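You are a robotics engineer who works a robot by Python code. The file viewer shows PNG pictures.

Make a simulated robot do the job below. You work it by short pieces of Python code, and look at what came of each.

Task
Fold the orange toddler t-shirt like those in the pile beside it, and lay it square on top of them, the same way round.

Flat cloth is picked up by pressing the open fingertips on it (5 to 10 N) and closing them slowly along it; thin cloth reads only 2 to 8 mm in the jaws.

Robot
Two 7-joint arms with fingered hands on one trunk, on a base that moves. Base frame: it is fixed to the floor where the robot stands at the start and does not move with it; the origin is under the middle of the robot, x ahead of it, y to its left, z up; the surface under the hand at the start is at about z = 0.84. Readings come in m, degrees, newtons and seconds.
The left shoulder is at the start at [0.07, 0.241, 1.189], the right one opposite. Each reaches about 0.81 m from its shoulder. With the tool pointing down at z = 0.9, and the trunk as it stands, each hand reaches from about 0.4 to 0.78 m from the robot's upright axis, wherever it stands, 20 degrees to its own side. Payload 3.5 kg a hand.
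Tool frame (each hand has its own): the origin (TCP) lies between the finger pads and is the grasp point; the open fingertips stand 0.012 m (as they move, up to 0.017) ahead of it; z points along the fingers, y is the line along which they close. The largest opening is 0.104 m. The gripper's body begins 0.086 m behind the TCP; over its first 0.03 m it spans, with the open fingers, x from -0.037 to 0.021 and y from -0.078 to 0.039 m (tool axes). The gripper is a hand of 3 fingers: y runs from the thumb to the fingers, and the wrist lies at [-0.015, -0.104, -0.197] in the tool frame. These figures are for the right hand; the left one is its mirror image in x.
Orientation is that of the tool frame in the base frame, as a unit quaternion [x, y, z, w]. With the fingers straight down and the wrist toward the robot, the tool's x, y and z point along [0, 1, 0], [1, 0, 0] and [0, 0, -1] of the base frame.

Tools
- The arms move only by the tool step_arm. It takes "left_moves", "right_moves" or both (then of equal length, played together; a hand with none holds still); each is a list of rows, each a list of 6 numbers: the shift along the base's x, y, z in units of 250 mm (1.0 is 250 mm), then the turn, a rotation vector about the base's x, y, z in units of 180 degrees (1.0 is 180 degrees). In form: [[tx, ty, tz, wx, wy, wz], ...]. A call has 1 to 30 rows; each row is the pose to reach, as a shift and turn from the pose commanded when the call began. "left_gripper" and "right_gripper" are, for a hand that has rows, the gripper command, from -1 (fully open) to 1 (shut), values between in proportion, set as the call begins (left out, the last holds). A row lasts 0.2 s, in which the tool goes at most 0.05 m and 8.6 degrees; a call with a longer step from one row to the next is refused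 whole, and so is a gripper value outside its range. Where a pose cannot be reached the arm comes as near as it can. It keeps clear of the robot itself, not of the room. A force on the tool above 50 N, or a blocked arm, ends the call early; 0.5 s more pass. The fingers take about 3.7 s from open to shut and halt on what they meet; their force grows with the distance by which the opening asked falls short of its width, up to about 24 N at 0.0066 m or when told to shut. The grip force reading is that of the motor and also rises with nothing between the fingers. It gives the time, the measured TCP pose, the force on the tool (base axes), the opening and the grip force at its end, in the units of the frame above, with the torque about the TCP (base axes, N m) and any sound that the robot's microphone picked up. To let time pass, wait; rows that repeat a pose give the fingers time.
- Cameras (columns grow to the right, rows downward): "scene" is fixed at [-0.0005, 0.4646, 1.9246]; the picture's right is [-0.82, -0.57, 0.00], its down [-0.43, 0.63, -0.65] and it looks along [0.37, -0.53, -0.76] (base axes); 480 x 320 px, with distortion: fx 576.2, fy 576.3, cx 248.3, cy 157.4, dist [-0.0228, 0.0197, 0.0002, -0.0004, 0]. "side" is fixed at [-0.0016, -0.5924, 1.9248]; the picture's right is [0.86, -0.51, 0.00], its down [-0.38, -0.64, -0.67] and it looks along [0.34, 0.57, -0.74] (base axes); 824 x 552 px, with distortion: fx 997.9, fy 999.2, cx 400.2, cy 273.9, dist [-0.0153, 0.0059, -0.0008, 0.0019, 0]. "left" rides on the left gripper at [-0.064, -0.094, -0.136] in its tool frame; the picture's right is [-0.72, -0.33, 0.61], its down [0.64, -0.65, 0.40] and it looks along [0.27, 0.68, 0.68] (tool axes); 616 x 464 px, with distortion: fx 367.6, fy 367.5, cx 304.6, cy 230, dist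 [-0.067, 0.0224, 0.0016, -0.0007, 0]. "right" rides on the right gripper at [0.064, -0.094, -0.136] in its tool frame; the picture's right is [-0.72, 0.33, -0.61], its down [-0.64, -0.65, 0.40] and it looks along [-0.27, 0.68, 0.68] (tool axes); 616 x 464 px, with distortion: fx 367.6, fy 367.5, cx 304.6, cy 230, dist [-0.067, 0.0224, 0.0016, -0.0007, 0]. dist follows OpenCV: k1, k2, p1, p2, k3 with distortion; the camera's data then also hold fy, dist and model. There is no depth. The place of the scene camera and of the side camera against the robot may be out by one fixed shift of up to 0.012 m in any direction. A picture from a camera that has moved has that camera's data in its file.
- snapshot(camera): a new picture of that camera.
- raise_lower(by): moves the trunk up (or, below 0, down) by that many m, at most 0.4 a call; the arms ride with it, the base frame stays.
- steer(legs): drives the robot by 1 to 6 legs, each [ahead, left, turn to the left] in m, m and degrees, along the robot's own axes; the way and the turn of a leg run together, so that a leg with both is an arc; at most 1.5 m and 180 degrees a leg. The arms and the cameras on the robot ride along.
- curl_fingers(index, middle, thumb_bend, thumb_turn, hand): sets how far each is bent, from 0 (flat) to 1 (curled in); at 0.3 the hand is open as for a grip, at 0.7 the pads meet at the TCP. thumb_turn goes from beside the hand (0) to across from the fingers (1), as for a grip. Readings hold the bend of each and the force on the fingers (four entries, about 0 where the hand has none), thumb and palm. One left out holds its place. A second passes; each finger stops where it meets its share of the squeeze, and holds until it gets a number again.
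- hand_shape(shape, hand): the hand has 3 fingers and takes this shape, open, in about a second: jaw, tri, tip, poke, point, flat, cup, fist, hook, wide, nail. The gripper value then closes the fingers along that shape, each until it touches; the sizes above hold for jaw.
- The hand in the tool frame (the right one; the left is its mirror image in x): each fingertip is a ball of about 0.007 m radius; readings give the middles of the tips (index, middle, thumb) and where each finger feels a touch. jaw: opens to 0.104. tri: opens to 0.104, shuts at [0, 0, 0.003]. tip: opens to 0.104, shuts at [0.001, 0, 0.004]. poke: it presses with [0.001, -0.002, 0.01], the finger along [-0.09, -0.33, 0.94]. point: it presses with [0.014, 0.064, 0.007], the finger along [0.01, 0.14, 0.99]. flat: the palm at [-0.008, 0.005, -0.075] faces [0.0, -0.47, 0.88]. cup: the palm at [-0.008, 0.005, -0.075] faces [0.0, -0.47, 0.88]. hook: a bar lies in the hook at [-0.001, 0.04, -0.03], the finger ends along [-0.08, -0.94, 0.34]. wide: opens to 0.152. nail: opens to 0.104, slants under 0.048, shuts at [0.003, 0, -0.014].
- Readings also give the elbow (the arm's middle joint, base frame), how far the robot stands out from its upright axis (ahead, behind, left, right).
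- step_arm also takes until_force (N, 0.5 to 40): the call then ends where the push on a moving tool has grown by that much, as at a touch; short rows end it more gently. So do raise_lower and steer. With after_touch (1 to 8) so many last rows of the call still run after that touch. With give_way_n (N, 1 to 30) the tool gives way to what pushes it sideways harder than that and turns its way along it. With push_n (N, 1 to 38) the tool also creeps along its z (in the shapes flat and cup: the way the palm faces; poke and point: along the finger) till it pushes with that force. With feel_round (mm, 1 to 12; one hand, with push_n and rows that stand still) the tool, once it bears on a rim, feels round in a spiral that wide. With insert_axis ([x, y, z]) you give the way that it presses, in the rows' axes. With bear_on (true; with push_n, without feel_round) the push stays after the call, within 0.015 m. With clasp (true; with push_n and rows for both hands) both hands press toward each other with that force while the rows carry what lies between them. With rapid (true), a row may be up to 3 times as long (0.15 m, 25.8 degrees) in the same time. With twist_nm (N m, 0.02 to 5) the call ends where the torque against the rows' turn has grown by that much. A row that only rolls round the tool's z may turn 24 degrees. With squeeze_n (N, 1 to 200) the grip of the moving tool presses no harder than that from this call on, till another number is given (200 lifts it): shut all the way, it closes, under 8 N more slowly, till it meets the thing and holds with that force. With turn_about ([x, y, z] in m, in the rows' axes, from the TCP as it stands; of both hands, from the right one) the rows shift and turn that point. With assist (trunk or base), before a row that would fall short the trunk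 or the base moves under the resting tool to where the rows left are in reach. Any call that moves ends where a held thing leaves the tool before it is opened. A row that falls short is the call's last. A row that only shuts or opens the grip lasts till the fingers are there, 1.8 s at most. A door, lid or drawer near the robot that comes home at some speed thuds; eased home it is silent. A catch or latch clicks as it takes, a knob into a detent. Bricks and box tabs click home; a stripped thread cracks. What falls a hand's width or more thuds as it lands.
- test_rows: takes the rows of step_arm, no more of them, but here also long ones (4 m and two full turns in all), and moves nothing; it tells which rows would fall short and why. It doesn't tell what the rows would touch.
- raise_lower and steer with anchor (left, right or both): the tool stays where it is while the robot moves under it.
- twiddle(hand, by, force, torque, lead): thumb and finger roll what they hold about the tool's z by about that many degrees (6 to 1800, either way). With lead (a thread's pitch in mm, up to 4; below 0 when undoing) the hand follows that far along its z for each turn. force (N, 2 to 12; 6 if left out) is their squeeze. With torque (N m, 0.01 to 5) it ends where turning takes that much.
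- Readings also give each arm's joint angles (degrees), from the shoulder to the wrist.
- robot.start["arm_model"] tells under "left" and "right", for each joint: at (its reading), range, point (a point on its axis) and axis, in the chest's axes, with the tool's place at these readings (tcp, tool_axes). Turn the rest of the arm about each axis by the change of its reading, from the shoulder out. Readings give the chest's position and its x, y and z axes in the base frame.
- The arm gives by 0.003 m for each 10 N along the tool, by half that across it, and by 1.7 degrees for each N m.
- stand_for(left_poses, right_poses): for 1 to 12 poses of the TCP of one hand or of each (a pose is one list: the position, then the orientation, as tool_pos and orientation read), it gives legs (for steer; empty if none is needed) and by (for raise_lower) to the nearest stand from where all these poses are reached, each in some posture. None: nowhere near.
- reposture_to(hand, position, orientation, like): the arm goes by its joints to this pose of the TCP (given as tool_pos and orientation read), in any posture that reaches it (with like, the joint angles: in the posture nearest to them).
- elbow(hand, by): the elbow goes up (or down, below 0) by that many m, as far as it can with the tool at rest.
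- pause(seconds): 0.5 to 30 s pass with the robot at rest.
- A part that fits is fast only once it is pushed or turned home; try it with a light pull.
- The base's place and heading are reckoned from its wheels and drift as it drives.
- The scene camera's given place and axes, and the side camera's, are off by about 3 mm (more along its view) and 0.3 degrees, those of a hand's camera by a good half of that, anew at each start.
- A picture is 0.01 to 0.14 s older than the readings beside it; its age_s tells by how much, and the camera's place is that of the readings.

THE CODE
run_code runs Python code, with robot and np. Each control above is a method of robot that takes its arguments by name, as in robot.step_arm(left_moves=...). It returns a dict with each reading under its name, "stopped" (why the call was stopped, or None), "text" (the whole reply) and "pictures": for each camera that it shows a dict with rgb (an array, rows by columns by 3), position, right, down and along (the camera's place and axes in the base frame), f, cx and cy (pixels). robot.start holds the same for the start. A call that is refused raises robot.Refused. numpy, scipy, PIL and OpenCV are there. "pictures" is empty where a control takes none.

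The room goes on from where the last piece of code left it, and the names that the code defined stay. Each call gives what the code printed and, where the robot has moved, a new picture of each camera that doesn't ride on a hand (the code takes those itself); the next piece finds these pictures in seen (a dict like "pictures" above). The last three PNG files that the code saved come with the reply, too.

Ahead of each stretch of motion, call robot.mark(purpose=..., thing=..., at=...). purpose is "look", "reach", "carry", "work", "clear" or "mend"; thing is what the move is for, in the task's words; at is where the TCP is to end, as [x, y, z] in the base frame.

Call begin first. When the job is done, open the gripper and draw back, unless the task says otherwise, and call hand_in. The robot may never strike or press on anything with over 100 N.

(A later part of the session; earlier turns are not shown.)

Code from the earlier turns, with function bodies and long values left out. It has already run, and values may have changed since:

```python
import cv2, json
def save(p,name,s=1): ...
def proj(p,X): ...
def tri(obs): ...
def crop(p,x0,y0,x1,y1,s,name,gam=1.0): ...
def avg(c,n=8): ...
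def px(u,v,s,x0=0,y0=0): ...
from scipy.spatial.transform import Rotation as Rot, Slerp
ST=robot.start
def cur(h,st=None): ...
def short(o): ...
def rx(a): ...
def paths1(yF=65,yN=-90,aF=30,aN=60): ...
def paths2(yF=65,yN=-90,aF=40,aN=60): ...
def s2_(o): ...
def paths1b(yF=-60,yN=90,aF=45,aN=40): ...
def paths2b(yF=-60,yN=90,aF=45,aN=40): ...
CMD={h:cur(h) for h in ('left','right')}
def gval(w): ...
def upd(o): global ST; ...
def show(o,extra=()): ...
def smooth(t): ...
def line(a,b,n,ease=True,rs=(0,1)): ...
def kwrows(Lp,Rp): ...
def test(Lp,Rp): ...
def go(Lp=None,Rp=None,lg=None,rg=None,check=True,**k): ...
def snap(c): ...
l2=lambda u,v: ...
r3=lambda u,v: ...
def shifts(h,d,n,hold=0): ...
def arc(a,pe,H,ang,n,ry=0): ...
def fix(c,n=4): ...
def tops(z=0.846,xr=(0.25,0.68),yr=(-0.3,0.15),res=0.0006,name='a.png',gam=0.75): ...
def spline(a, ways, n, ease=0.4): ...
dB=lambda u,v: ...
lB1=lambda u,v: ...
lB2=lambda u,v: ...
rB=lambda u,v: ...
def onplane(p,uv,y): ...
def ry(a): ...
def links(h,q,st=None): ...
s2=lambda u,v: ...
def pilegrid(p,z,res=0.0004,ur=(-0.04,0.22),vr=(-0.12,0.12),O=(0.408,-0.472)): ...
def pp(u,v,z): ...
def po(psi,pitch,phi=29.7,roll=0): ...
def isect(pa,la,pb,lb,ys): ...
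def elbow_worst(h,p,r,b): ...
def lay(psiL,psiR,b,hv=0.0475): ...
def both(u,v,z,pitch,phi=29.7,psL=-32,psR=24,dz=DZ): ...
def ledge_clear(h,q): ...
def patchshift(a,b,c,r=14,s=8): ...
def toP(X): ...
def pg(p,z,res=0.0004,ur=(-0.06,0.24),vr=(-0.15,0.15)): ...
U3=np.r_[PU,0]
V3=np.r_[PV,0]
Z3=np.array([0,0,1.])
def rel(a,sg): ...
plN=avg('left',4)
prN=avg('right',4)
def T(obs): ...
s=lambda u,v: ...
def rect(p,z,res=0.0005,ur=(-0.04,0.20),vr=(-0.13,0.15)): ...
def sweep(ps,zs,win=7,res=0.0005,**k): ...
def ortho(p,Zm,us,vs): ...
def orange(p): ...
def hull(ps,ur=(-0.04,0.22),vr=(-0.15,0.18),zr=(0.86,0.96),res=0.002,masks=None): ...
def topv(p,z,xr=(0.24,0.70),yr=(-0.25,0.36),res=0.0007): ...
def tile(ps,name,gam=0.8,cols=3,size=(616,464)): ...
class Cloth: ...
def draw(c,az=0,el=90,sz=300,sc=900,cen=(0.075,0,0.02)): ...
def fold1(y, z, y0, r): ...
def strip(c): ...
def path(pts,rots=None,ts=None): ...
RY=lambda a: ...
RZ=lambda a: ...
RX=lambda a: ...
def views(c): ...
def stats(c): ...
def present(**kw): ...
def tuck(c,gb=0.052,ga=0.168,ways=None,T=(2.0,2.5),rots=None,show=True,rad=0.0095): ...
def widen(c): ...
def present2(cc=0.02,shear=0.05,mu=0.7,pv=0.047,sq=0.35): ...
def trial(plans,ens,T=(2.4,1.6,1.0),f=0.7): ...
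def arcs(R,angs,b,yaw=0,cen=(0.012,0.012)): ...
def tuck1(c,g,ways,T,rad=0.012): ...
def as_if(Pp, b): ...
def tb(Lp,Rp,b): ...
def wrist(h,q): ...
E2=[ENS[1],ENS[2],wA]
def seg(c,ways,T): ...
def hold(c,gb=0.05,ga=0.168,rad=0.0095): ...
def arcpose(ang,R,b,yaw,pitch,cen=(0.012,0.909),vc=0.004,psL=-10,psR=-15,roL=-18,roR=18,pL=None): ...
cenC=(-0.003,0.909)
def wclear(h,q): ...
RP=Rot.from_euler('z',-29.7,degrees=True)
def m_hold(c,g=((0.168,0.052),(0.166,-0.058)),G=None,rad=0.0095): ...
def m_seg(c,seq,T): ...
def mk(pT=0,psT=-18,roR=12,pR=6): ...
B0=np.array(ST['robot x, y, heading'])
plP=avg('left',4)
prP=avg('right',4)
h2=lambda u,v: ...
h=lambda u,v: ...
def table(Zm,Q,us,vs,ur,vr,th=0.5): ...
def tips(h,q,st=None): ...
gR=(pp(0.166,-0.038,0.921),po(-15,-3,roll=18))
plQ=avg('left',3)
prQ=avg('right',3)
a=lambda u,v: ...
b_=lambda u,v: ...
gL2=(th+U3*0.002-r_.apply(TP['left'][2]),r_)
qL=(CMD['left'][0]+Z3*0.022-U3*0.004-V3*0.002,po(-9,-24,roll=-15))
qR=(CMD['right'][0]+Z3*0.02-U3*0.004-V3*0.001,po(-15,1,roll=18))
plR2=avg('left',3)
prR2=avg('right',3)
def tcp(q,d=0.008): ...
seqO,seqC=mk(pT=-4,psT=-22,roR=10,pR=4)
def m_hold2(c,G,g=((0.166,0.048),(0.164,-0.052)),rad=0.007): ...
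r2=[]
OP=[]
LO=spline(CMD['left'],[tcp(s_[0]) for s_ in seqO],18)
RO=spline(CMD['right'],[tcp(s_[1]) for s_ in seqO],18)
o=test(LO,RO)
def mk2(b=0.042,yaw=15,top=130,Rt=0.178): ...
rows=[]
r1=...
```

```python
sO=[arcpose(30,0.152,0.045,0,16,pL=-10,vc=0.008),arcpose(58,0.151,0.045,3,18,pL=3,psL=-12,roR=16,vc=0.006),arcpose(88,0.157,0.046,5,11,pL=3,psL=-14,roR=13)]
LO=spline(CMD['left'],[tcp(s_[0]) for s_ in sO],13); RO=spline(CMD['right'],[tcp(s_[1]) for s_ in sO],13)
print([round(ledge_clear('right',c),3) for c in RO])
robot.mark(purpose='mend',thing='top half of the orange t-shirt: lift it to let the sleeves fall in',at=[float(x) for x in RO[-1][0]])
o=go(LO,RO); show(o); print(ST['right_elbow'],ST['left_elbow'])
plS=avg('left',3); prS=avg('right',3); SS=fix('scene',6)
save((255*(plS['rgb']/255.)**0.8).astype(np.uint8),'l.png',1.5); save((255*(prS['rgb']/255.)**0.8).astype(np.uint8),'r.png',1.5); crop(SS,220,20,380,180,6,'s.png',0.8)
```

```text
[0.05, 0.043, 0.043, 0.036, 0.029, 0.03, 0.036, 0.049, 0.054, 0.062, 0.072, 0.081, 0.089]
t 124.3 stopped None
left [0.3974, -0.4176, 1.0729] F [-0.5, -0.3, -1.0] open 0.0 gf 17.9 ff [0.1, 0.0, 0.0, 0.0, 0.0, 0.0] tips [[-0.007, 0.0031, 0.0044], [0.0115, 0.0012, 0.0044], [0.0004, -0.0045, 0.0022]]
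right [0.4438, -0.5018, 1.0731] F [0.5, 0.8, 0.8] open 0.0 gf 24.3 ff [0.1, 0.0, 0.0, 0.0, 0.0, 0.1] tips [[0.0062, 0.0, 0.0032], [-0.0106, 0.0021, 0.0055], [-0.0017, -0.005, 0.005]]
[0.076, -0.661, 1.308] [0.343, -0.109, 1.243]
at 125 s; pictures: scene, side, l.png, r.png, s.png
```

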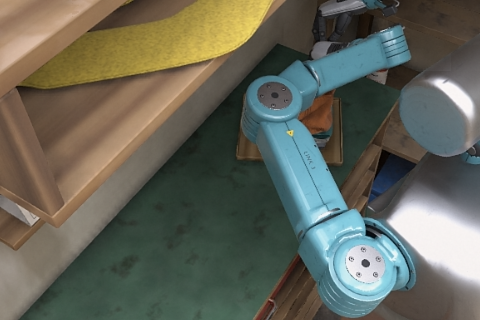

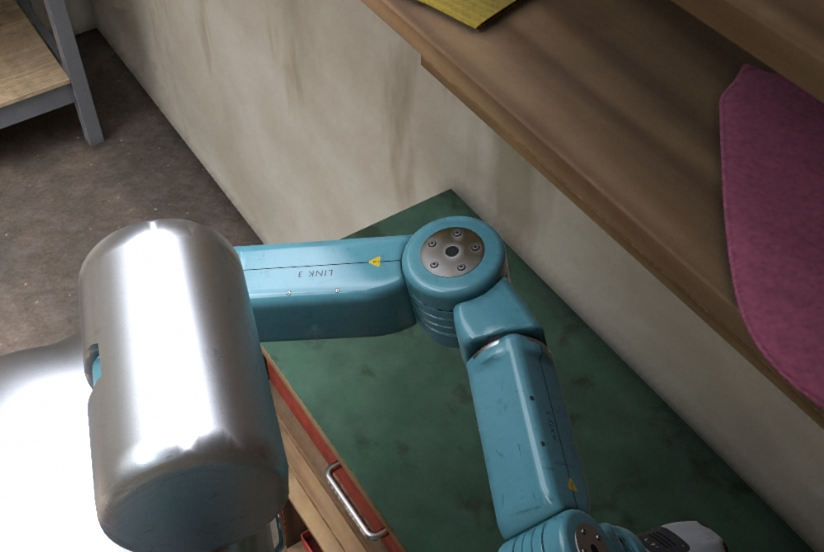

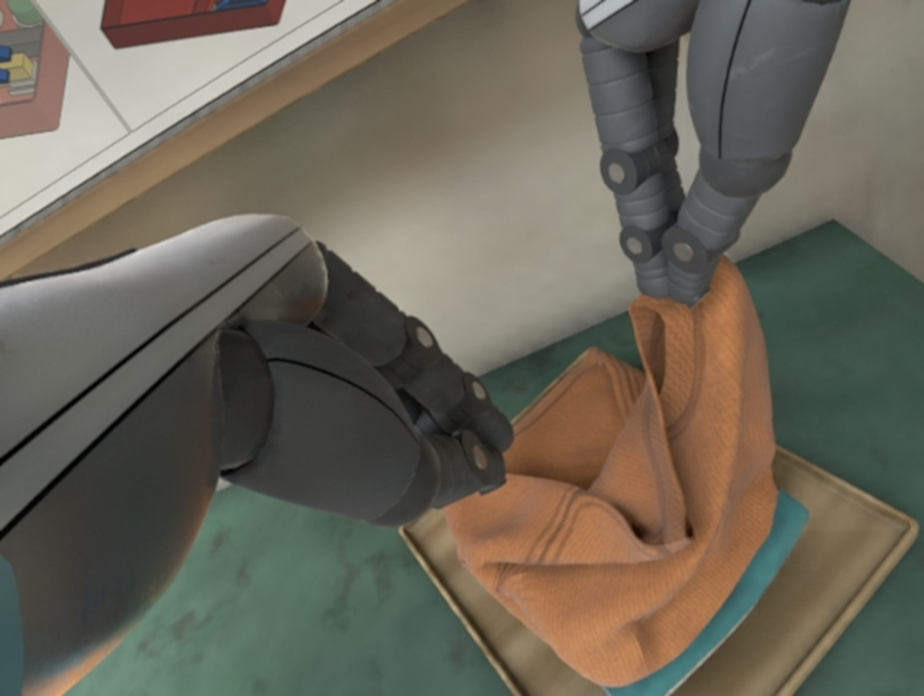

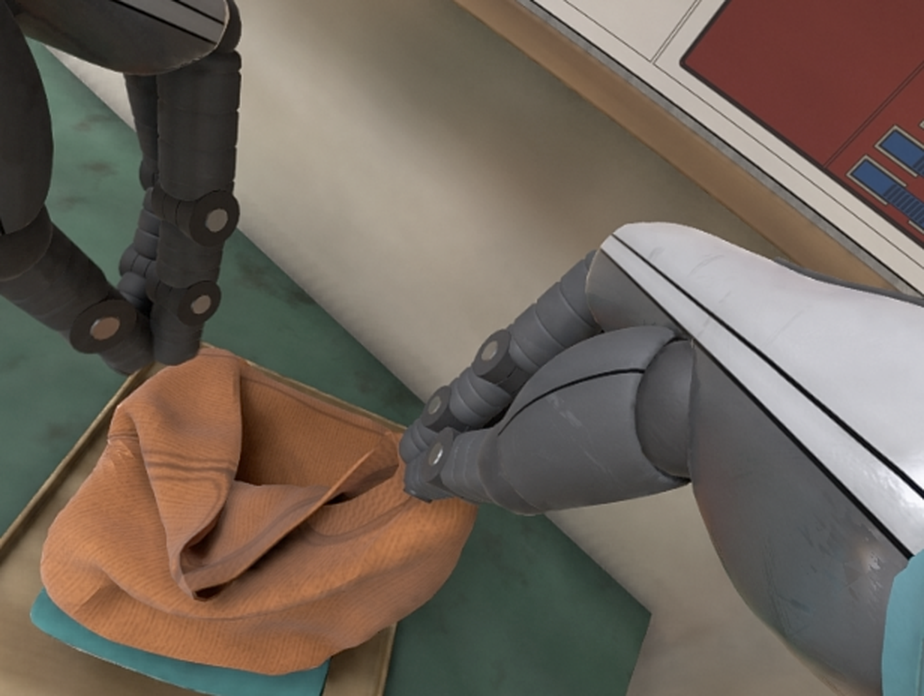

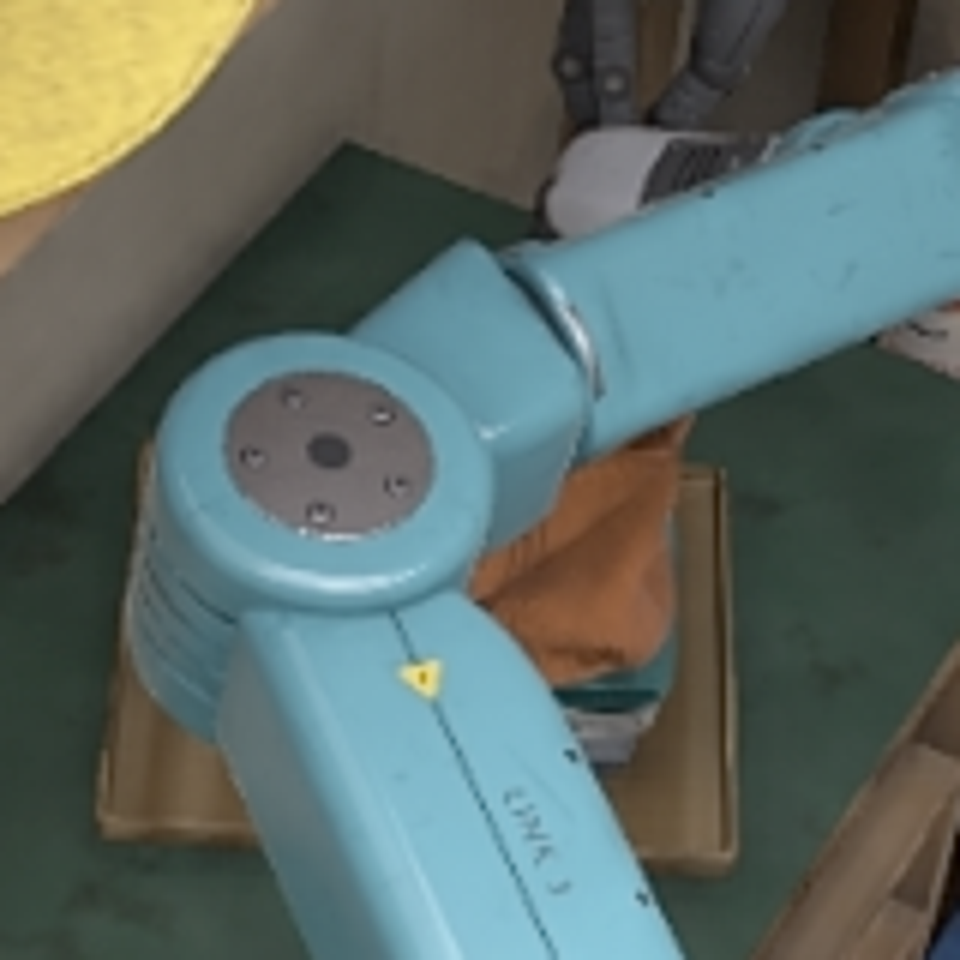

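```python
plS=avg('left',8); prS=avg('right',8)
crop(plS,270,160,560,464,4,'l.png',0.8); crop(prS,10,210,330,464,4,'r.png',0.8)
print(toP(plS['position']),toP(prS['position']))
zs=np.arange(0.88,1.07,0.0015)
Zm,Q,us,vs=sweep([plS,prS],zs,win=7,ur=(-0.04,0.19),vr=(-0.10,0.11))
table(Zm,Q,us,vs,np.arange(0.18,-0.035,-0.01),np.arange(0.10,-0.091,-0.01),0.55)
```

```text
[-0.0996  0.0674  1.2045] [-0.0927  0.0028  1.2054]
       0.100  0.090  0.080  0.070  0.060  0.050  0.040  0.030  0.020  0.010 -0.000 -0.010 -0.020 -0.030 -0.040 -0.050 -0.060 -0.070 -0.080 -0.090
0.180      .  1.057  1.058      .      .      .      .      .      .      .      .  0.901  0.898  0.904      .      .      .      .      .      .
0.170      .  1.058  1.058      .      .      .      .      .      .      .  0.904  0.910  0.907  0.913  0.908  0.908  0.905  0.907      .      .
0.160      .      .  1.058  1.057      .      .      .      .      .      .  0.916  0.919  0.917  0.920  0.919  0.917  0.913  0.917      .      .
0.150      .      .  0.889  1.057      .      .      .      .      .      .  0.928  0.926  0.929  0.929  0.929  0.926  0.928  0.926      .      .
0.140      .      .  1.055  1.054  1.033      .      .      .      .      .  0.937  0.935  0.940  0.938  0.937  0.934  0.938      .  1.028      .
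0.130      .      .      .  1.051  1.031      .      .      .  1.030  0.950  0.943  0.947  0.950  0.947  0.941  0.952      .      .      .      .
0.120      .  0.904  0.908      .      .      .      .  0.926      .  0.944  0.940  0.950  0.958  0.953  0.965  0.961      .      .      .  0.895
0.110  0.958      .      .      .      .      .      .  0.929  0.931  0.952  0.952  0.959  0.956  0.961      .      .      .  0.914      .  0.898
0.100  0.961      .      .      .      .      .      .  0.932  0.934      .  0.970  0.967  0.899      .      .      .      .      .  0.902  1.060
0.090      .      .      .  0.935  0.935  0.880  0.880  0.935  0.937      .      .  0.977  0.907      .  0.968      .      .  0.907      .      .
0.080      .  0.904      .  0.934  0.946  0.892  0.886  0.911  0.941  0.943      .  0.988  0.989      .  0.970      .  0.965      .      .      .
0.070      .  0.887      .  0.934  0.935      .  0.899  0.914  0.946  0.946      .  1.000      .      .      .  0.971  0.968      .      .      .
0.060      .  0.941  0.893  0.934  0.932      .      .  0.920      .      .      .  1.010      .      .      .  0.922      .      .      .      .
0.050      .      .      .      .  0.934      .      .      .      .      .      .      .  0.950  0.971      .      .      .      .      .      .
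0.040      .      .  0.908      .  0.937  0.938  0.940      .  0.958  0.958      .  0.947      .      .  1.019  1.064  1.064      .      .      .
0.030      .      .  0.913      .      .  0.941  0.941      .  0.959  0.959      .      .      .      .  1.022      .      .      .  0.880  0.943
0.020  0.916      .  0.914      .      .      .  0.943      .  0.964  0.953      .  0.998  1.012      .  0.986  1.027  1.034  0.886  0.881  0.991
0.010  0.922  0.928  0.880      .      .      .      .      .      .      .  0.985  0.989  0.992  0.970  0.980  1.007  1.004  0.889  0.884      .
-0.000  0.928  0.934      .      .  0.908  0.908  0.943      .      .  0.971  0.967  0.983  0.961  0.974  0.976      .      .      .      .      .
-0.010  0.934  0.938  0.944  1.067      .  0.913  0.914  0.959      .      .      .      .  1.069  0.880      .  1.051      .      .  1.012      .
-0.020      .  0.946  0.950  0.955  1.069      .  0.899  0.895  0.896  0.901      .      .      .  0.881  1.054      .      .      .      .      .
-0.030      .      .  0.956  0.961  0.967      .      .  0.976  0.974  0.956      .      .  1.052  0.917      .  1.066  1.034      .      .  1.051
at 125 s; pictures: l.png, r.png
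```

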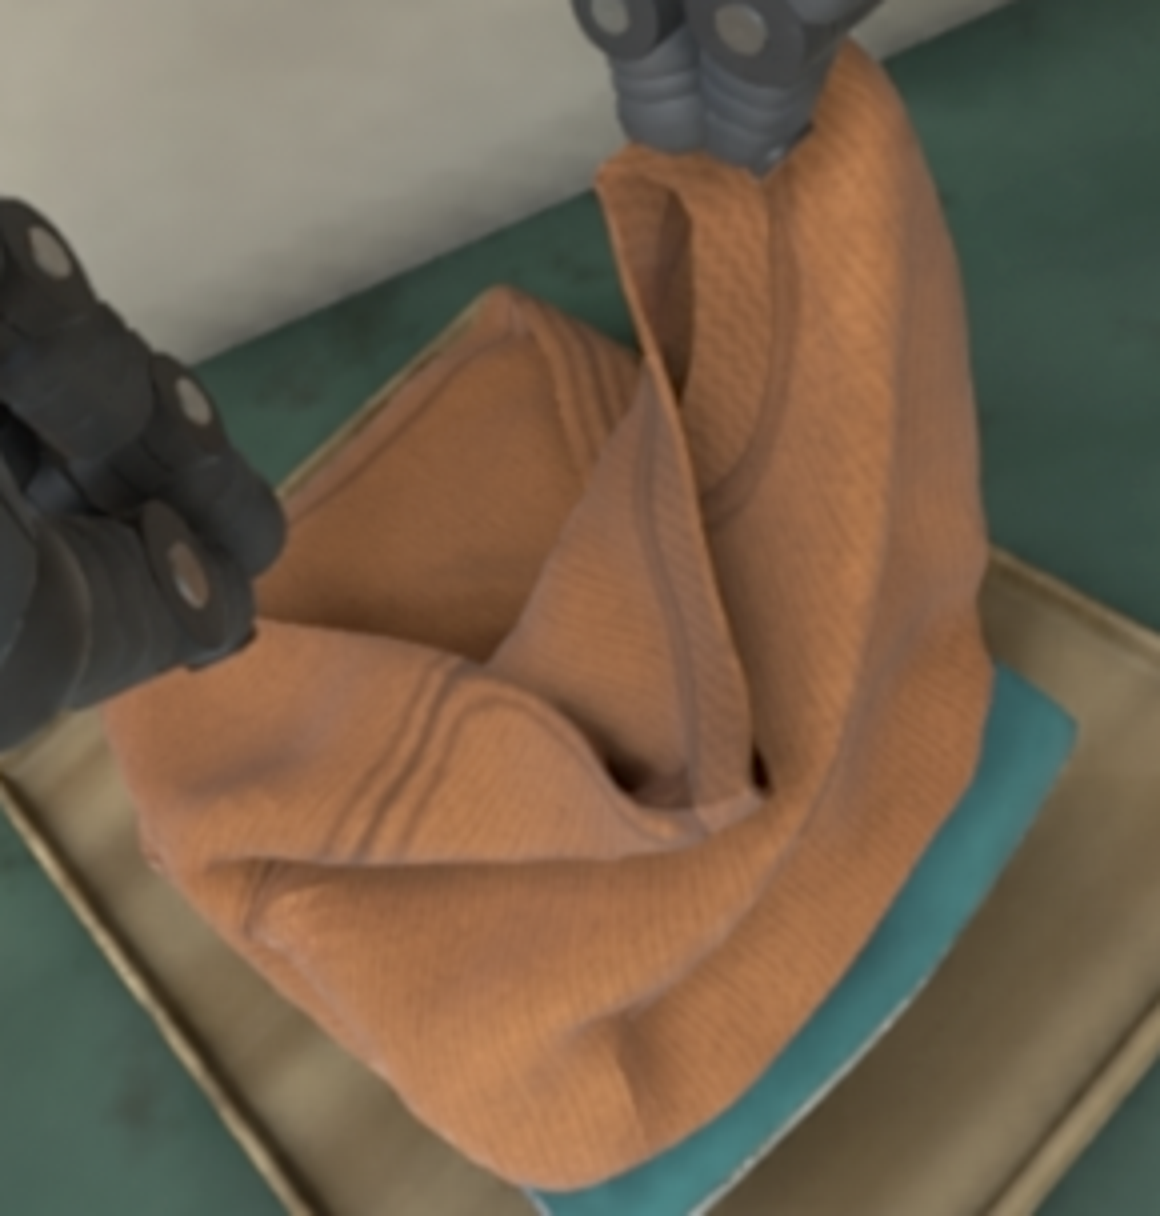

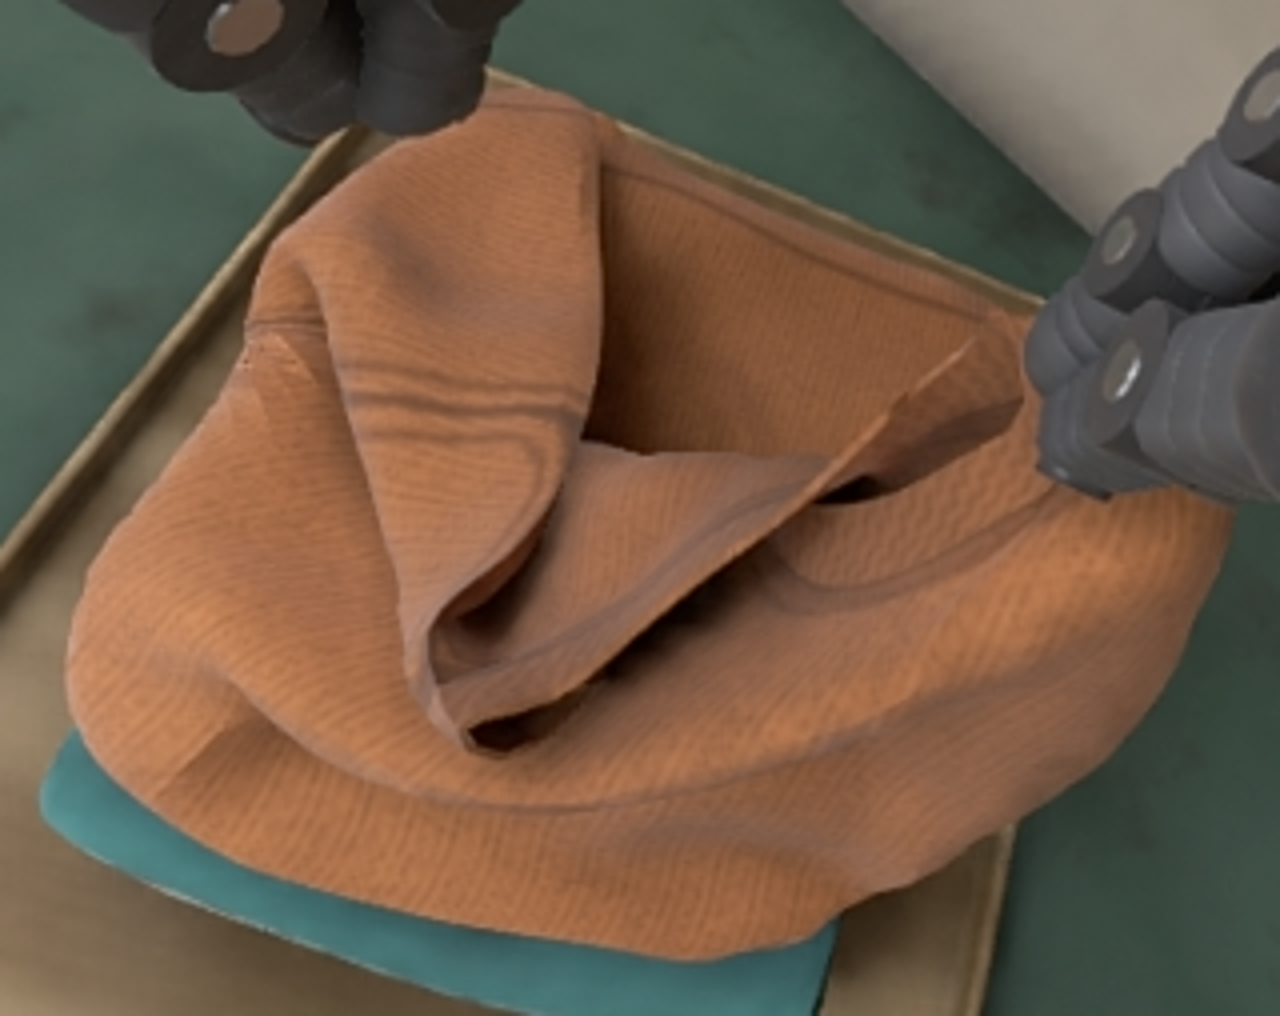

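```python
from scipy.optimize import least_squares
def adj(p,x):
    q=dict(p); M=np.array([p['right'],p['down'],p['along']]); q['position']=p['position']+M.T@x[:3]
    M2=Rot.from_rotvec(x[3:6]).as_matrix()@M; q['right'],q['down'],q['along']=M2; return q
a=lambda u,v: px(u,v,3,216,90); b_=lambda u,v: px(u,v,3,0,110); h2=lambda u,v: px(u,v,2); h15=lambda u,v: px(u,v,1.5)
known=[(pp(0.1816,0.055,0.9125),(303,537),(337,352)),(pp(0.1839,0.0708,0.9076),(234,594),(243,332)),(pp(0.185,-0.0359,0.9171),(700,198),(879,487)),(pp(0.1814,-0.0509,0.9118),(787,177),(952,542))]
free=[[(0,plP,h2(648,584)),(1,prP,h2(196,495)),(0,plN,h15(489,410)),(1,prN,h15(275,240))],[(0,plP,h2(868,394)),(1,prP,h2(501,564)),(0,plN,h15(529,291)),(1,prN,h15(363,334))]]
def res(x):
    cs=[x[:6],x[6:12]]; r=[x[0:3]/0.002,x[3:6]/0.0035,x[6:9]/0.002,x[9:12]/0.0035]
    for X,l_,r_ in known: r+=[(proj(adj(plQ,cs[0]),X)[0]-a(*l_))/2.0,(proj(adj(prQ,cs[1]),X)[0]-b_(*r_))/2.0]
    for i,ob in enumerate(free):
        for k,p,uv in ob: r.append((proj(adj(p,cs[k]),x[12+3*i:15+3*i])[0]-uv)/1.0)
    return np.concatenate(r)
sol=least_squares(res,np.r_[np.zeros(12),pp(0.175,0.06,0.92),pp(0.177,-0.023,0.927)],x_scale=0.001); CL,CR=sol.x[:6],sol.x[6:12]
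print(np.round(CL,4),np.round(CR,4),np.sqrt(np.mean(sol.fun**2)),toP(sol.x[12:15]),toP(sol.x[15:18]))
def cam(h,n=4): return adj(avg(h,n),CL if h=='left' else CR)
plS=adj(plS,CL); prS=adj(prS,CR)
a=lambda u,v: px(u,v,4,270,160); b_=lambda u,v: px(u,v,4,10,210)
for nm,l_,r_ in [('collar L',(765,797),(470,745)),('collar seam',(698,812),(437,688)),('armhole 1',(492,672),(580,432)),('armhole 2',(466,660),(590,412)),('armpit',(250,930),(247,330)),('collar R',(598,182),(1000,313)),('neck V',(706,495),(770,545))]:
    print(nm,T([(plS,a(*l_)),(prS,b_(*r_))]))
Zm,Q,us,vs=sweep([plS,prS],zs,win=5,ur=(-0.04,0.19),vr=(-0.10,0.11))
table(Zm,Q,us,vs,np.arange(0.16,-0.035,-0.01),np.arange(0.10,-0.071,-0.01),0.55)
```

```text
[ 0.0016 -0.0005 -0.0019  0.0007 -0.0002 -0.0004] [-0.0013 -0.0013 -0.0017 -0.0006  0.0011 -0.0004] 0.46866389200154907 [0.1735 0.0606 0.9207] [ 0.175  -0.0219  0.9281]
collar L (array([-0.0166,  0.0106,  0.9894]), array([0.0004, 0.0004]))
collar seam (array([-0.01  ,  0.0179,  0.9868]), array([0.0003, 0.0003]))
armhole 1 (array([0.0442, 0.0169, 0.9662]), array([0.0014, 0.0014]))
armhole 2 (array([0.0524, 0.0172, 0.9609]), array([0.0008, 0.0008]))
armpit (array([0.0603, 0.0816, 0.9332]), array([0., 0.]))
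collar R (array([ 0.0285, -0.0285,  1.0591]), array([0.0002, 0.0002]))
neck V (array([ 0.0115, -0.0156,  1.0123]), array([0.0015, 0.0015]))
       0.100  0.090  0.080  0.070  0.060  0.050  0.040  0.030  0.020  0.010 -0.000 -0.010 -0.020 -0.030 -0.040 -0.050 -0.060 -0.070
0.160  0.889      .  1.064      .      .  1.052  0.886      .  0.965  0.932  0.899  0.899  0.893  0.901  0.895  0.893  0.893      .
0.150  0.914      .  1.066  1.063      .      .      .      .  1.039  0.970  0.908  0.907  0.905  0.905  0.905  0.905  0.905      .
0.140      .  0.916  0.908  1.063      .  0.997      .      .  1.019      .  0.914  0.913  0.917  0.917  0.917  0.917      .  1.021
0.130      .  0.928  0.914  1.061  1.042      .      .      .      .  0.914  0.908  0.928  0.929  0.929  0.929  0.928  0.979  1.025
0.120  1.051      .  0.922  1.058  1.040      .  1.063      .  0.979  0.911  0.908  0.908  0.907  0.943  0.940      .  0.946  0.902
0.110  0.937  0.979  0.958  0.932  0.986      .      .  0.937      .      .  0.910  0.907  0.908  0.953  0.983      .  0.955      .
0.100  0.995  0.922  0.931  0.937  0.935  0.935  1.004  0.940  0.940      .  0.908  0.908  0.908  0.962      .      .      .  1.010
0.090  1.003  0.973  0.931  0.940  0.938  0.938  0.941  0.943  0.946      .      .      .      .      .  1.030      .  0.941  0.926
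0.080      .  1.066  0.965  0.946  0.944  0.911  0.946  0.946  0.949      .  1.019      .      .  0.998  0.985      .      .  0.932
0.070      .  0.920  0.932  0.941  0.952  0.928  0.950  0.952  0.953  0.956      .      .  1.010  1.049      .  1.054  0.934      .
0.060      .  0.928      .  0.941  0.944  0.944  0.955  0.958  0.958  0.947  0.932  1.022  1.022      .  1.058  0.988      .  0.884
0.050  0.937      .  0.911  0.938  0.941  0.955  0.956  0.961  0.962  0.962  0.970  1.034      .      .  0.992      .  1.027      .
0.040      .      .  0.917      .  0.941  0.944  0.958  0.962  0.967  0.968  0.977  0.991  0.973      .      .      .  0.932      .
0.030      .      .  0.943  0.940  0.941  0.944  0.949  0.962  0.971  0.971  0.988  0.967      .  1.030      .      .      .  1.064
0.020  1.064      .  0.931      .  0.943  0.943  0.949  0.914  0.974  0.971      .  0.950  1.027  1.037  1.039      .      .  0.901
0.010  0.928  0.880  0.884  1.049  0.947  0.949  1.069  0.959      .  0.970  0.899  1.019  1.028  1.019  1.043  0.910  0.919  0.940
-0.000  0.934  0.938  0.884  0.919  0.943  0.949  0.940  0.929  0.983  0.913  1.004  1.009  0.880  0.880  0.919  0.919  0.919  0.911
-0.010  0.940  0.944  0.949  1.028  0.913  0.929  0.904  0.890  0.890  0.887  0.880  0.899  0.913  0.913  0.916  0.920      .      .
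-0.020      .  0.950  0.956  0.961  0.880      .  0.916  0.919  0.917  0.914  0.920  0.934  0.880      .  1.066      .      .      .
-0.030      .      .  0.962  0.967  0.971      .      .      .      .  1.055  0.970  0.935  1.067  1.069      .      .      .      .
at 125 s; pictures: none, as the robot has not moved
```

```python
def match(pa,uva,pb,curve):
    c=np.array(curve,float); t=np.linspace(0,len(c)-1,200); cc=np.c_[np.interp(t,np.arange(len(c)),c[:,0]),np.interp(t,np.arange(len(c)),c[:,1])]
    r=[tri([(pa,uva),(pb,tuple(x))]) for x in cc]; i=int(np.argmin([x[1][0] for x in r])); return toP(r[i][0]),round(r[i][1][0],4)
cr=[b_(*x) for x in [(470,745),(437,690),(428,650),(440,615),(480,582),(525,548),(555,500),(580,435),(597,370),(602,280),(600,170)]]
for l_ in [(665,812),(635,803),(610,780),(585,745),(550,705),(520,685),(400,637),(300,622)]: print(l_,match(plS,a(*l_),prS,cr))
gL3=(pp(0.008,0.024,0.970),po(-85,0,roll=-28))
print([toP(gL3[0]+gL3[1].apply(t)) for t in [[-0.006,0.016,0.004],[0.011,0.016,0.004],[0,-0.017,0.003]]])
pre=(gL3[0]+Z3*0.04+V3*0.014,gL3[1])
Lp=spline(CMD['left'],[(pp(0.012,0.058,1.05),po(-55,2,roll=-22)),pre],11)
o=test(Lp+[gL3],[CMD['right']]*12); print(short(o))
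```

```text
(665, 812) (array([-0.0056,  0.0205,  0.9842]), np.float64(0.0))
(635, 803) (array([-0.0007,  0.0221,  0.9827]), np.float64(0.0))
(610, 780) (array([0.0062, 0.0211, 0.9795]), np.float64(0.0))
(585, 745) (array([0.0165, 0.018 , 0.9732]), np.float64(0.0))
(550, 705) (array([0.0273, 0.0159, 0.9707]), np.float64(0.0001))
(520, 685) (array([0.0355, 0.016 , 0.9684]), np.float64(0.0001))
(400, 637) (array([0.0686, 0.0211, 0.956 ]), np.float64(0.0002))
(300, 622) (array([0.1   , 0.0302, 0.9406]), np.float64(0.0003))
[array([0.0034, 0.0076, 0.9742]), array([0.0204, 0.0089, 0.9735]), array([0.0065, 0.0375, 0.9594])]
['l:ok', 'r:ok']
at 125 s; pictures: scene, side
```

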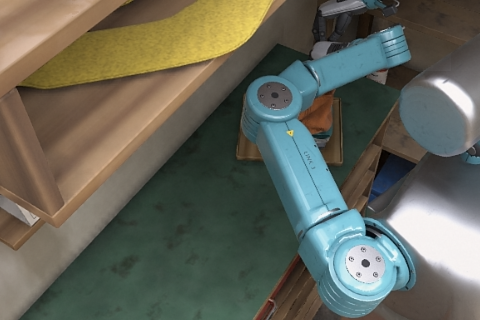

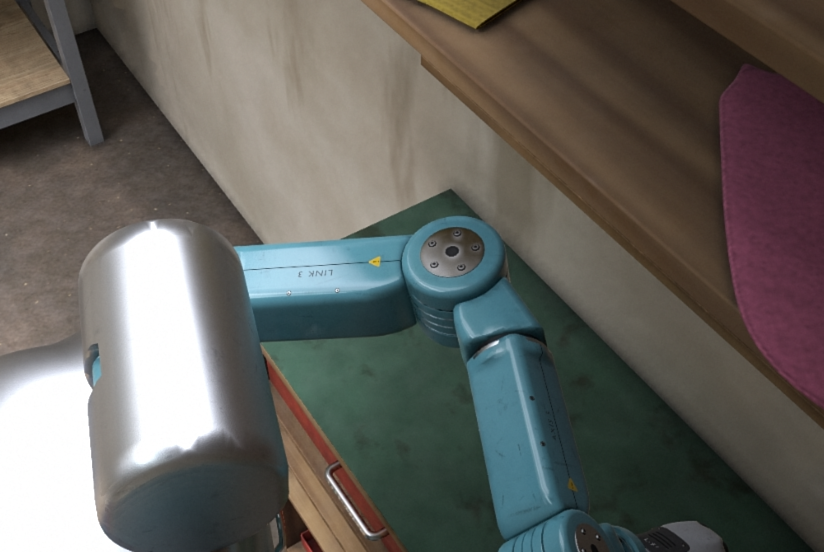

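```python
gL3=(pp(0.003,0.024,0.968),po(-85,-8,roll=-26))
print([toP(gL3[0]+gL3[1].apply(t)) for t in [[-0.006,0.017,0.004],[0.011,0.017,0.004],[0,-0.018,0.003]]])
pre=(gL3[0]+Z3*0.036+V3*0.010+U3*0.004,gL3[1])
Lp=spline(CMD['left'],[(pp(0.012,0.058,1.048),po(-52,-2,roll=-22)),pre],12)
robot.mark(purpose='mend',thing='left shoulder of the orange t-shirt',at=[float(x) for x in gL3[0]])
o=go(Lp,None,lg=gval(0.021)); show(o)
plT=cam('left'); prT=cam('right')
save((255*(plT['rgb']/255.)**0.8).astype(np.uint8),'l.png',2); crop(prT,10,160,330,464,4,'r.png',0.8)
```

```text
[array([-0.0009,  0.0066,  0.9726]), array([0.0158, 0.0079, 0.9696]), array([-0.    ,  0.0388,  0.9578])]
t 127.5 stopped None
left [0.3978, -0.4386, 1.0038] F [-1.3, 0.4, -1.1] open 0.0235 gf 0.1 ff [0.0, 0.0, 0.0, 0.0, 0.1, 0.1] tips [[-0.0061, 0.0171, 0.0034], [0.011, 0.0179, 0.0044], [0.0005, -0.0199, 0.0023]]
right [0.4438, -0.5017, 1.0735] F [0.6, 0.6, 0.9] open 0.0 gf 24.3 ff [0.1, 0.0, 0.0, 0.1, 0.0, 0.1] tips [[0.0062, 0.0, 0.0032], [-0.0106, 0.0021, 0.0055], [-0.0017, -0.005, 0.005]]
at 127 s; pictures: scene, side, l.png, r.png
```

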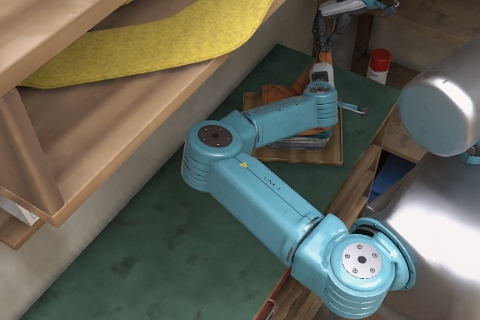

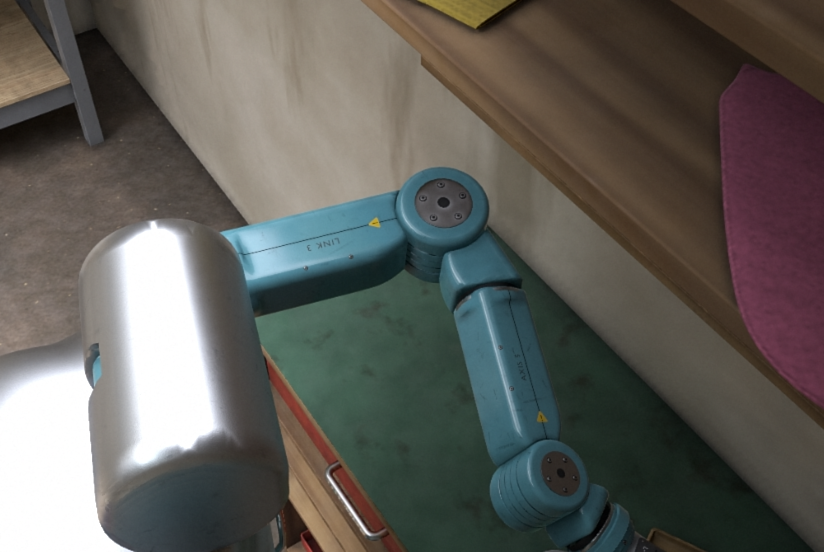

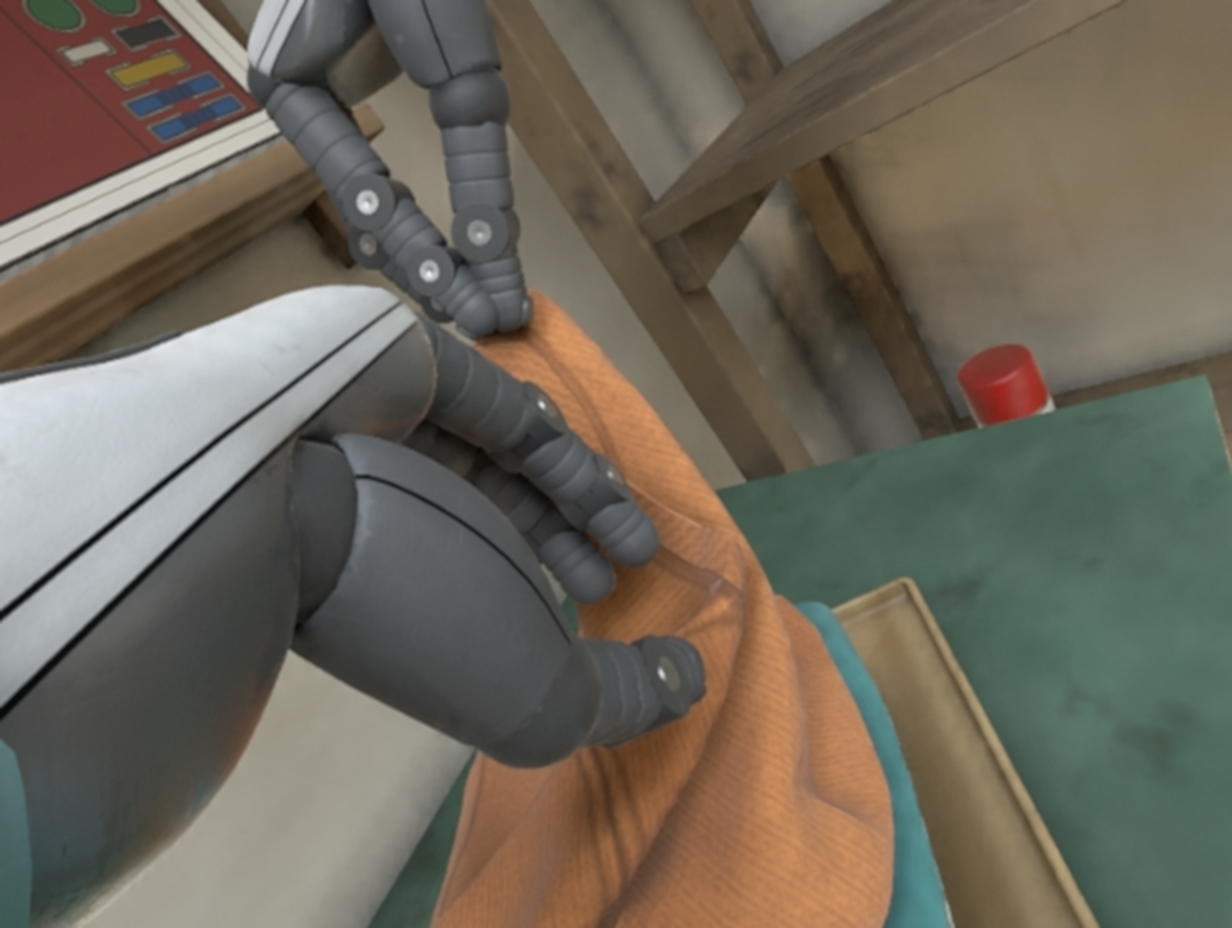

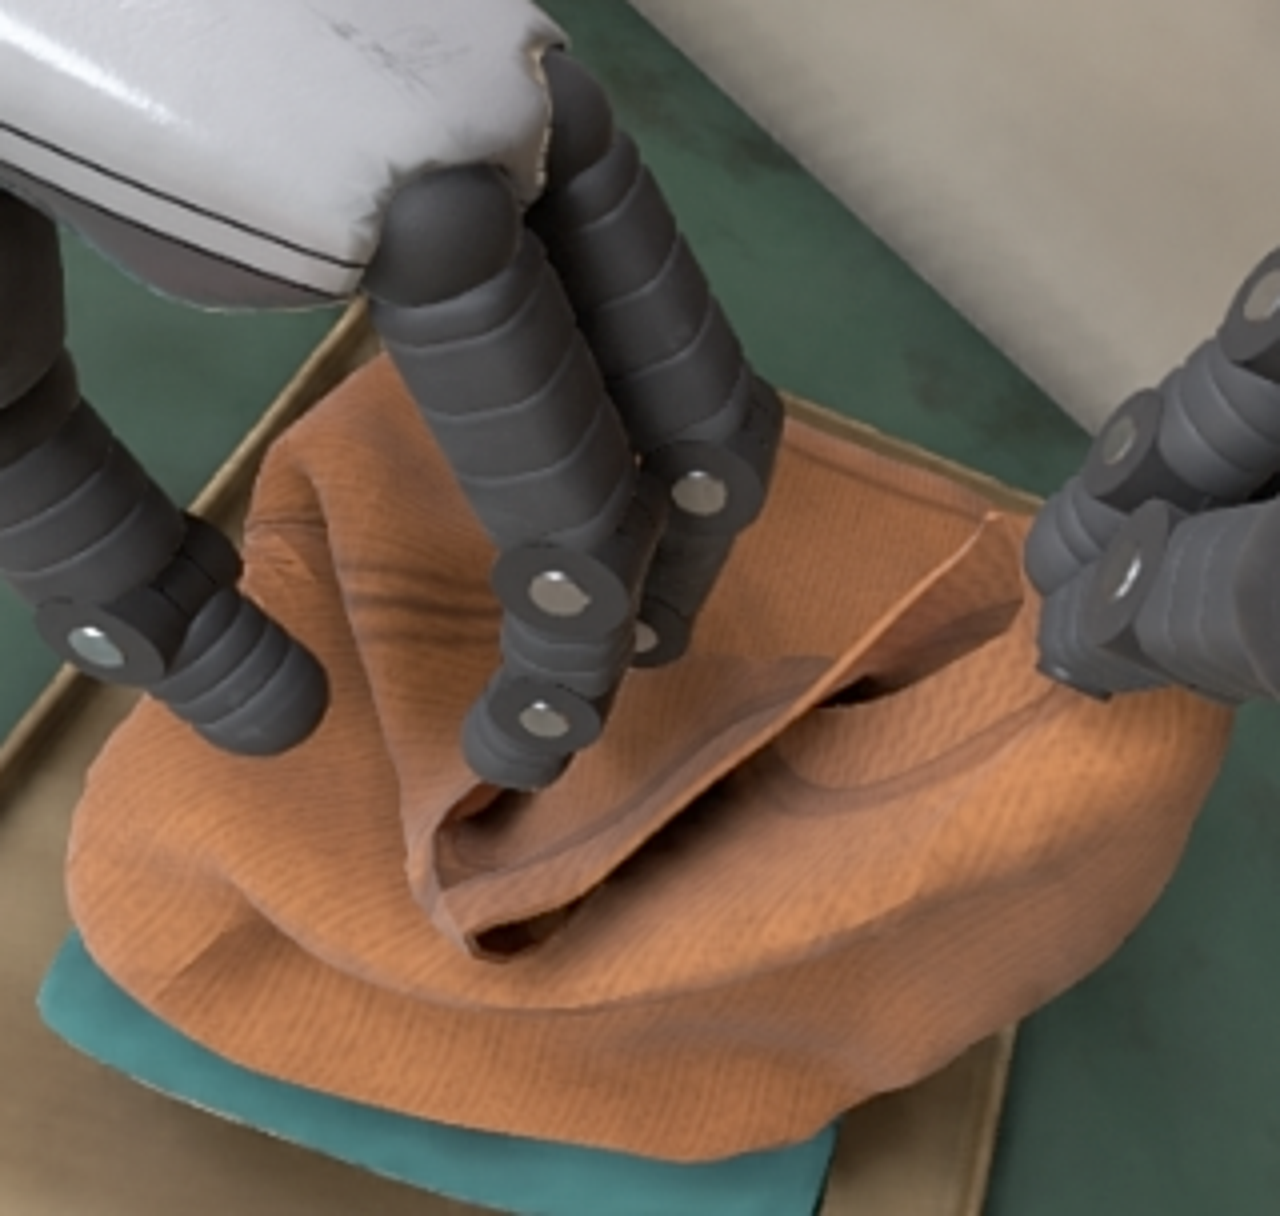

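```python
b2=lambda u,v: px(u,v,4,10,160)
print(T([(plT,h2(743,547)),(prT,b2(475,947))]),T([(plT,h2(718,592)),(prT,b2(438,890))]))
def overlay(p,Xs,cols,r=0.007):
    im=(255*(p['rgb']/255.)**0.8).astype(np.uint8); im=cv2.resize(im,None,fx=4,fy=4,interpolation=cv2.INTER_CUBIC)
    for X,c_,rr in zip(Xs,cols,r):
        uv=proj(p,X)[0]; d=np.linalg.norm(X-p['position']); cv2.circle(im,tuple(((uv+0.5)*4).astype(int).tolist()),max(2,int(4*367*rr/d)),c_,1)
    return im
Xs=[gL3[0]+gL3[1].apply(t) for t in ST['left_fingertips']]+[cur('left')[0]+cur('left')[1].apply(t) for t in ST['left_fingertips']]+[pp(*x) for x in [(-0.0166,0.0106,0.9894),(-0.010,0.018,0.987),(-0.0007,0.022,0.983),(0.006,0.021,0.9795),(0.0165,0.018,0.973)]]
cols=[(0,255,0)]*3+[(0,200,255)]*3+[(255,255,255)]*5; rr=[0.007]*6+[0.0007]*5
save(np.hstack([overlay(plT,Xs,cols,rr)[900:1700,1000:1800],overlay(prT,Xs,cols,rr)[1000:1800,100:900]]),'s.png')
```

```text
(array([-0.0167,  0.0101,  0.9871]), array([0.0012, 0.0012])) (array([-0.0076,  0.0181,  0.9828]), array([0.0006, 0.0006]))
at 127 s; pictures: s.png
```

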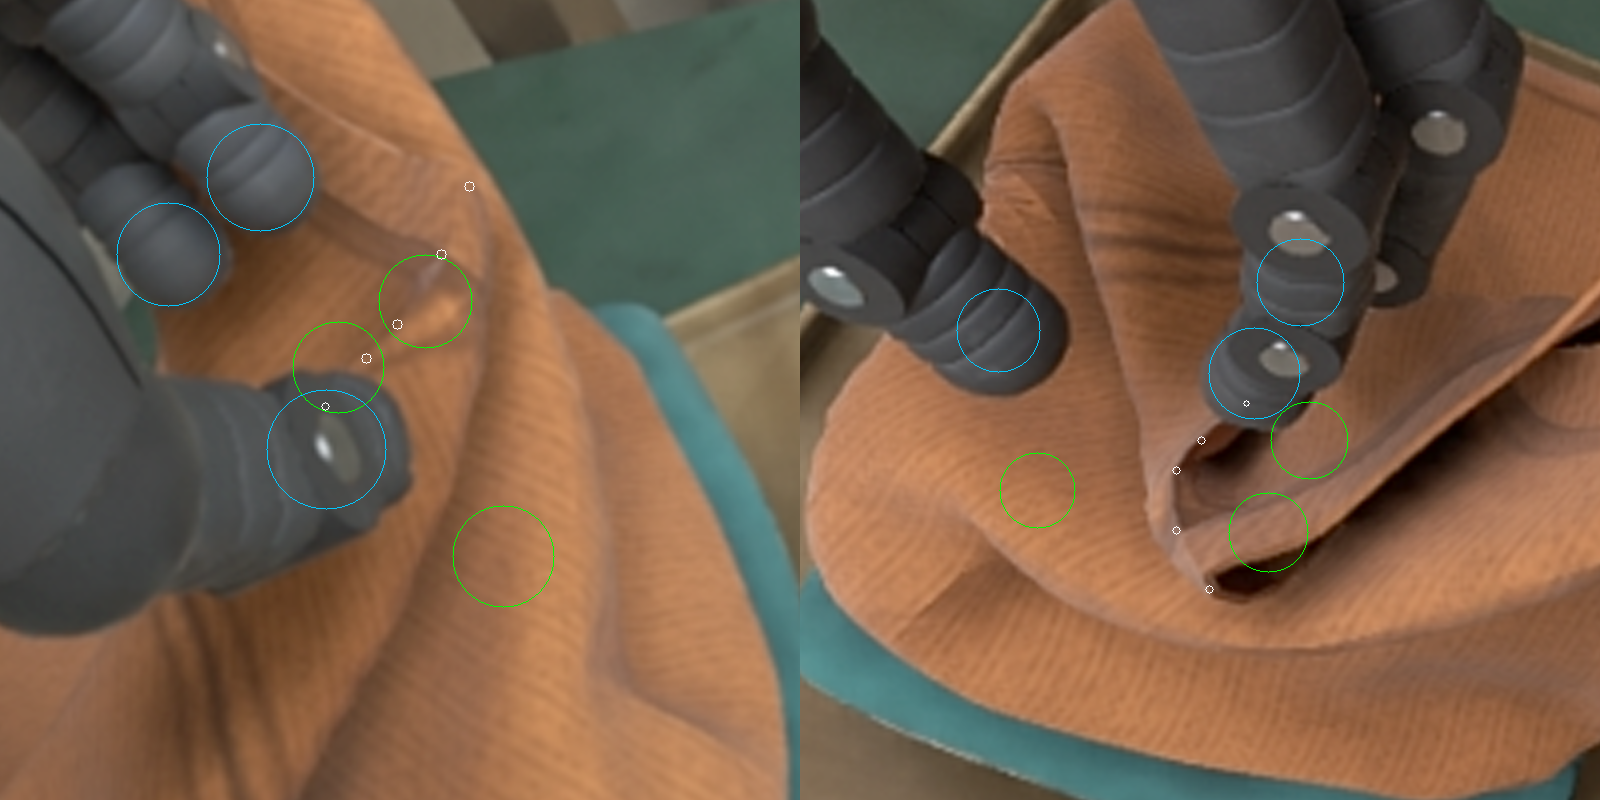

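```python
gL3=(pp(0.006,0.027,0.9645),po(-92,-8,roll=-24))
print([toP(gL3[0]+gL3[1].apply(t)) for t in ST['left_fingertips']])
Lp=spline(CMD['left'],[(gL3[0]+Z3*0.017+U3*0.003+V3*0.001,gL3[1]),gL3],6)
o=go(Lp,None); show(o)
plU=cam('left'); prU=cam('right')
crop(plU,216,120,516,420,4,'l.png',0.8); crop(prU,10,200,330,464,4,'r.png',0.8)
```

```text
[array([-0.0001,  0.0102,  0.9692]), array([0.0167, 0.0085, 0.9664]), array([0.0058, 0.0442, 0.9542])]
t 129.1 stopped None
left [0.4004, -0.4448, 0.9646] F [-0.9, -0.2, -0.6] open 0.0225 gf 0.1 ff [0.0, 0.1, 0.1, 0.0, 0.0, 0.1] tips [[-0.0056, 0.0166, 0.0025], [0.0111, 0.0153, 0.0032], [-0.0002, -0.0147, 0.0022]]
right [0.4438, -0.5017, 1.0735] F [0.7, 1.0, 0.5] open 0.0 gf 24.2 ff [0.0, 0.0, 0.0, 0.0, 0.0, 0.0] tips [[0.0062, 0.0, 0.0032], [-0.0106, 0.0021, 0.0055], [-0.0017, -0.005, 0.005]]
at 129 s; pictures: scene, side, l.png, r.png
```

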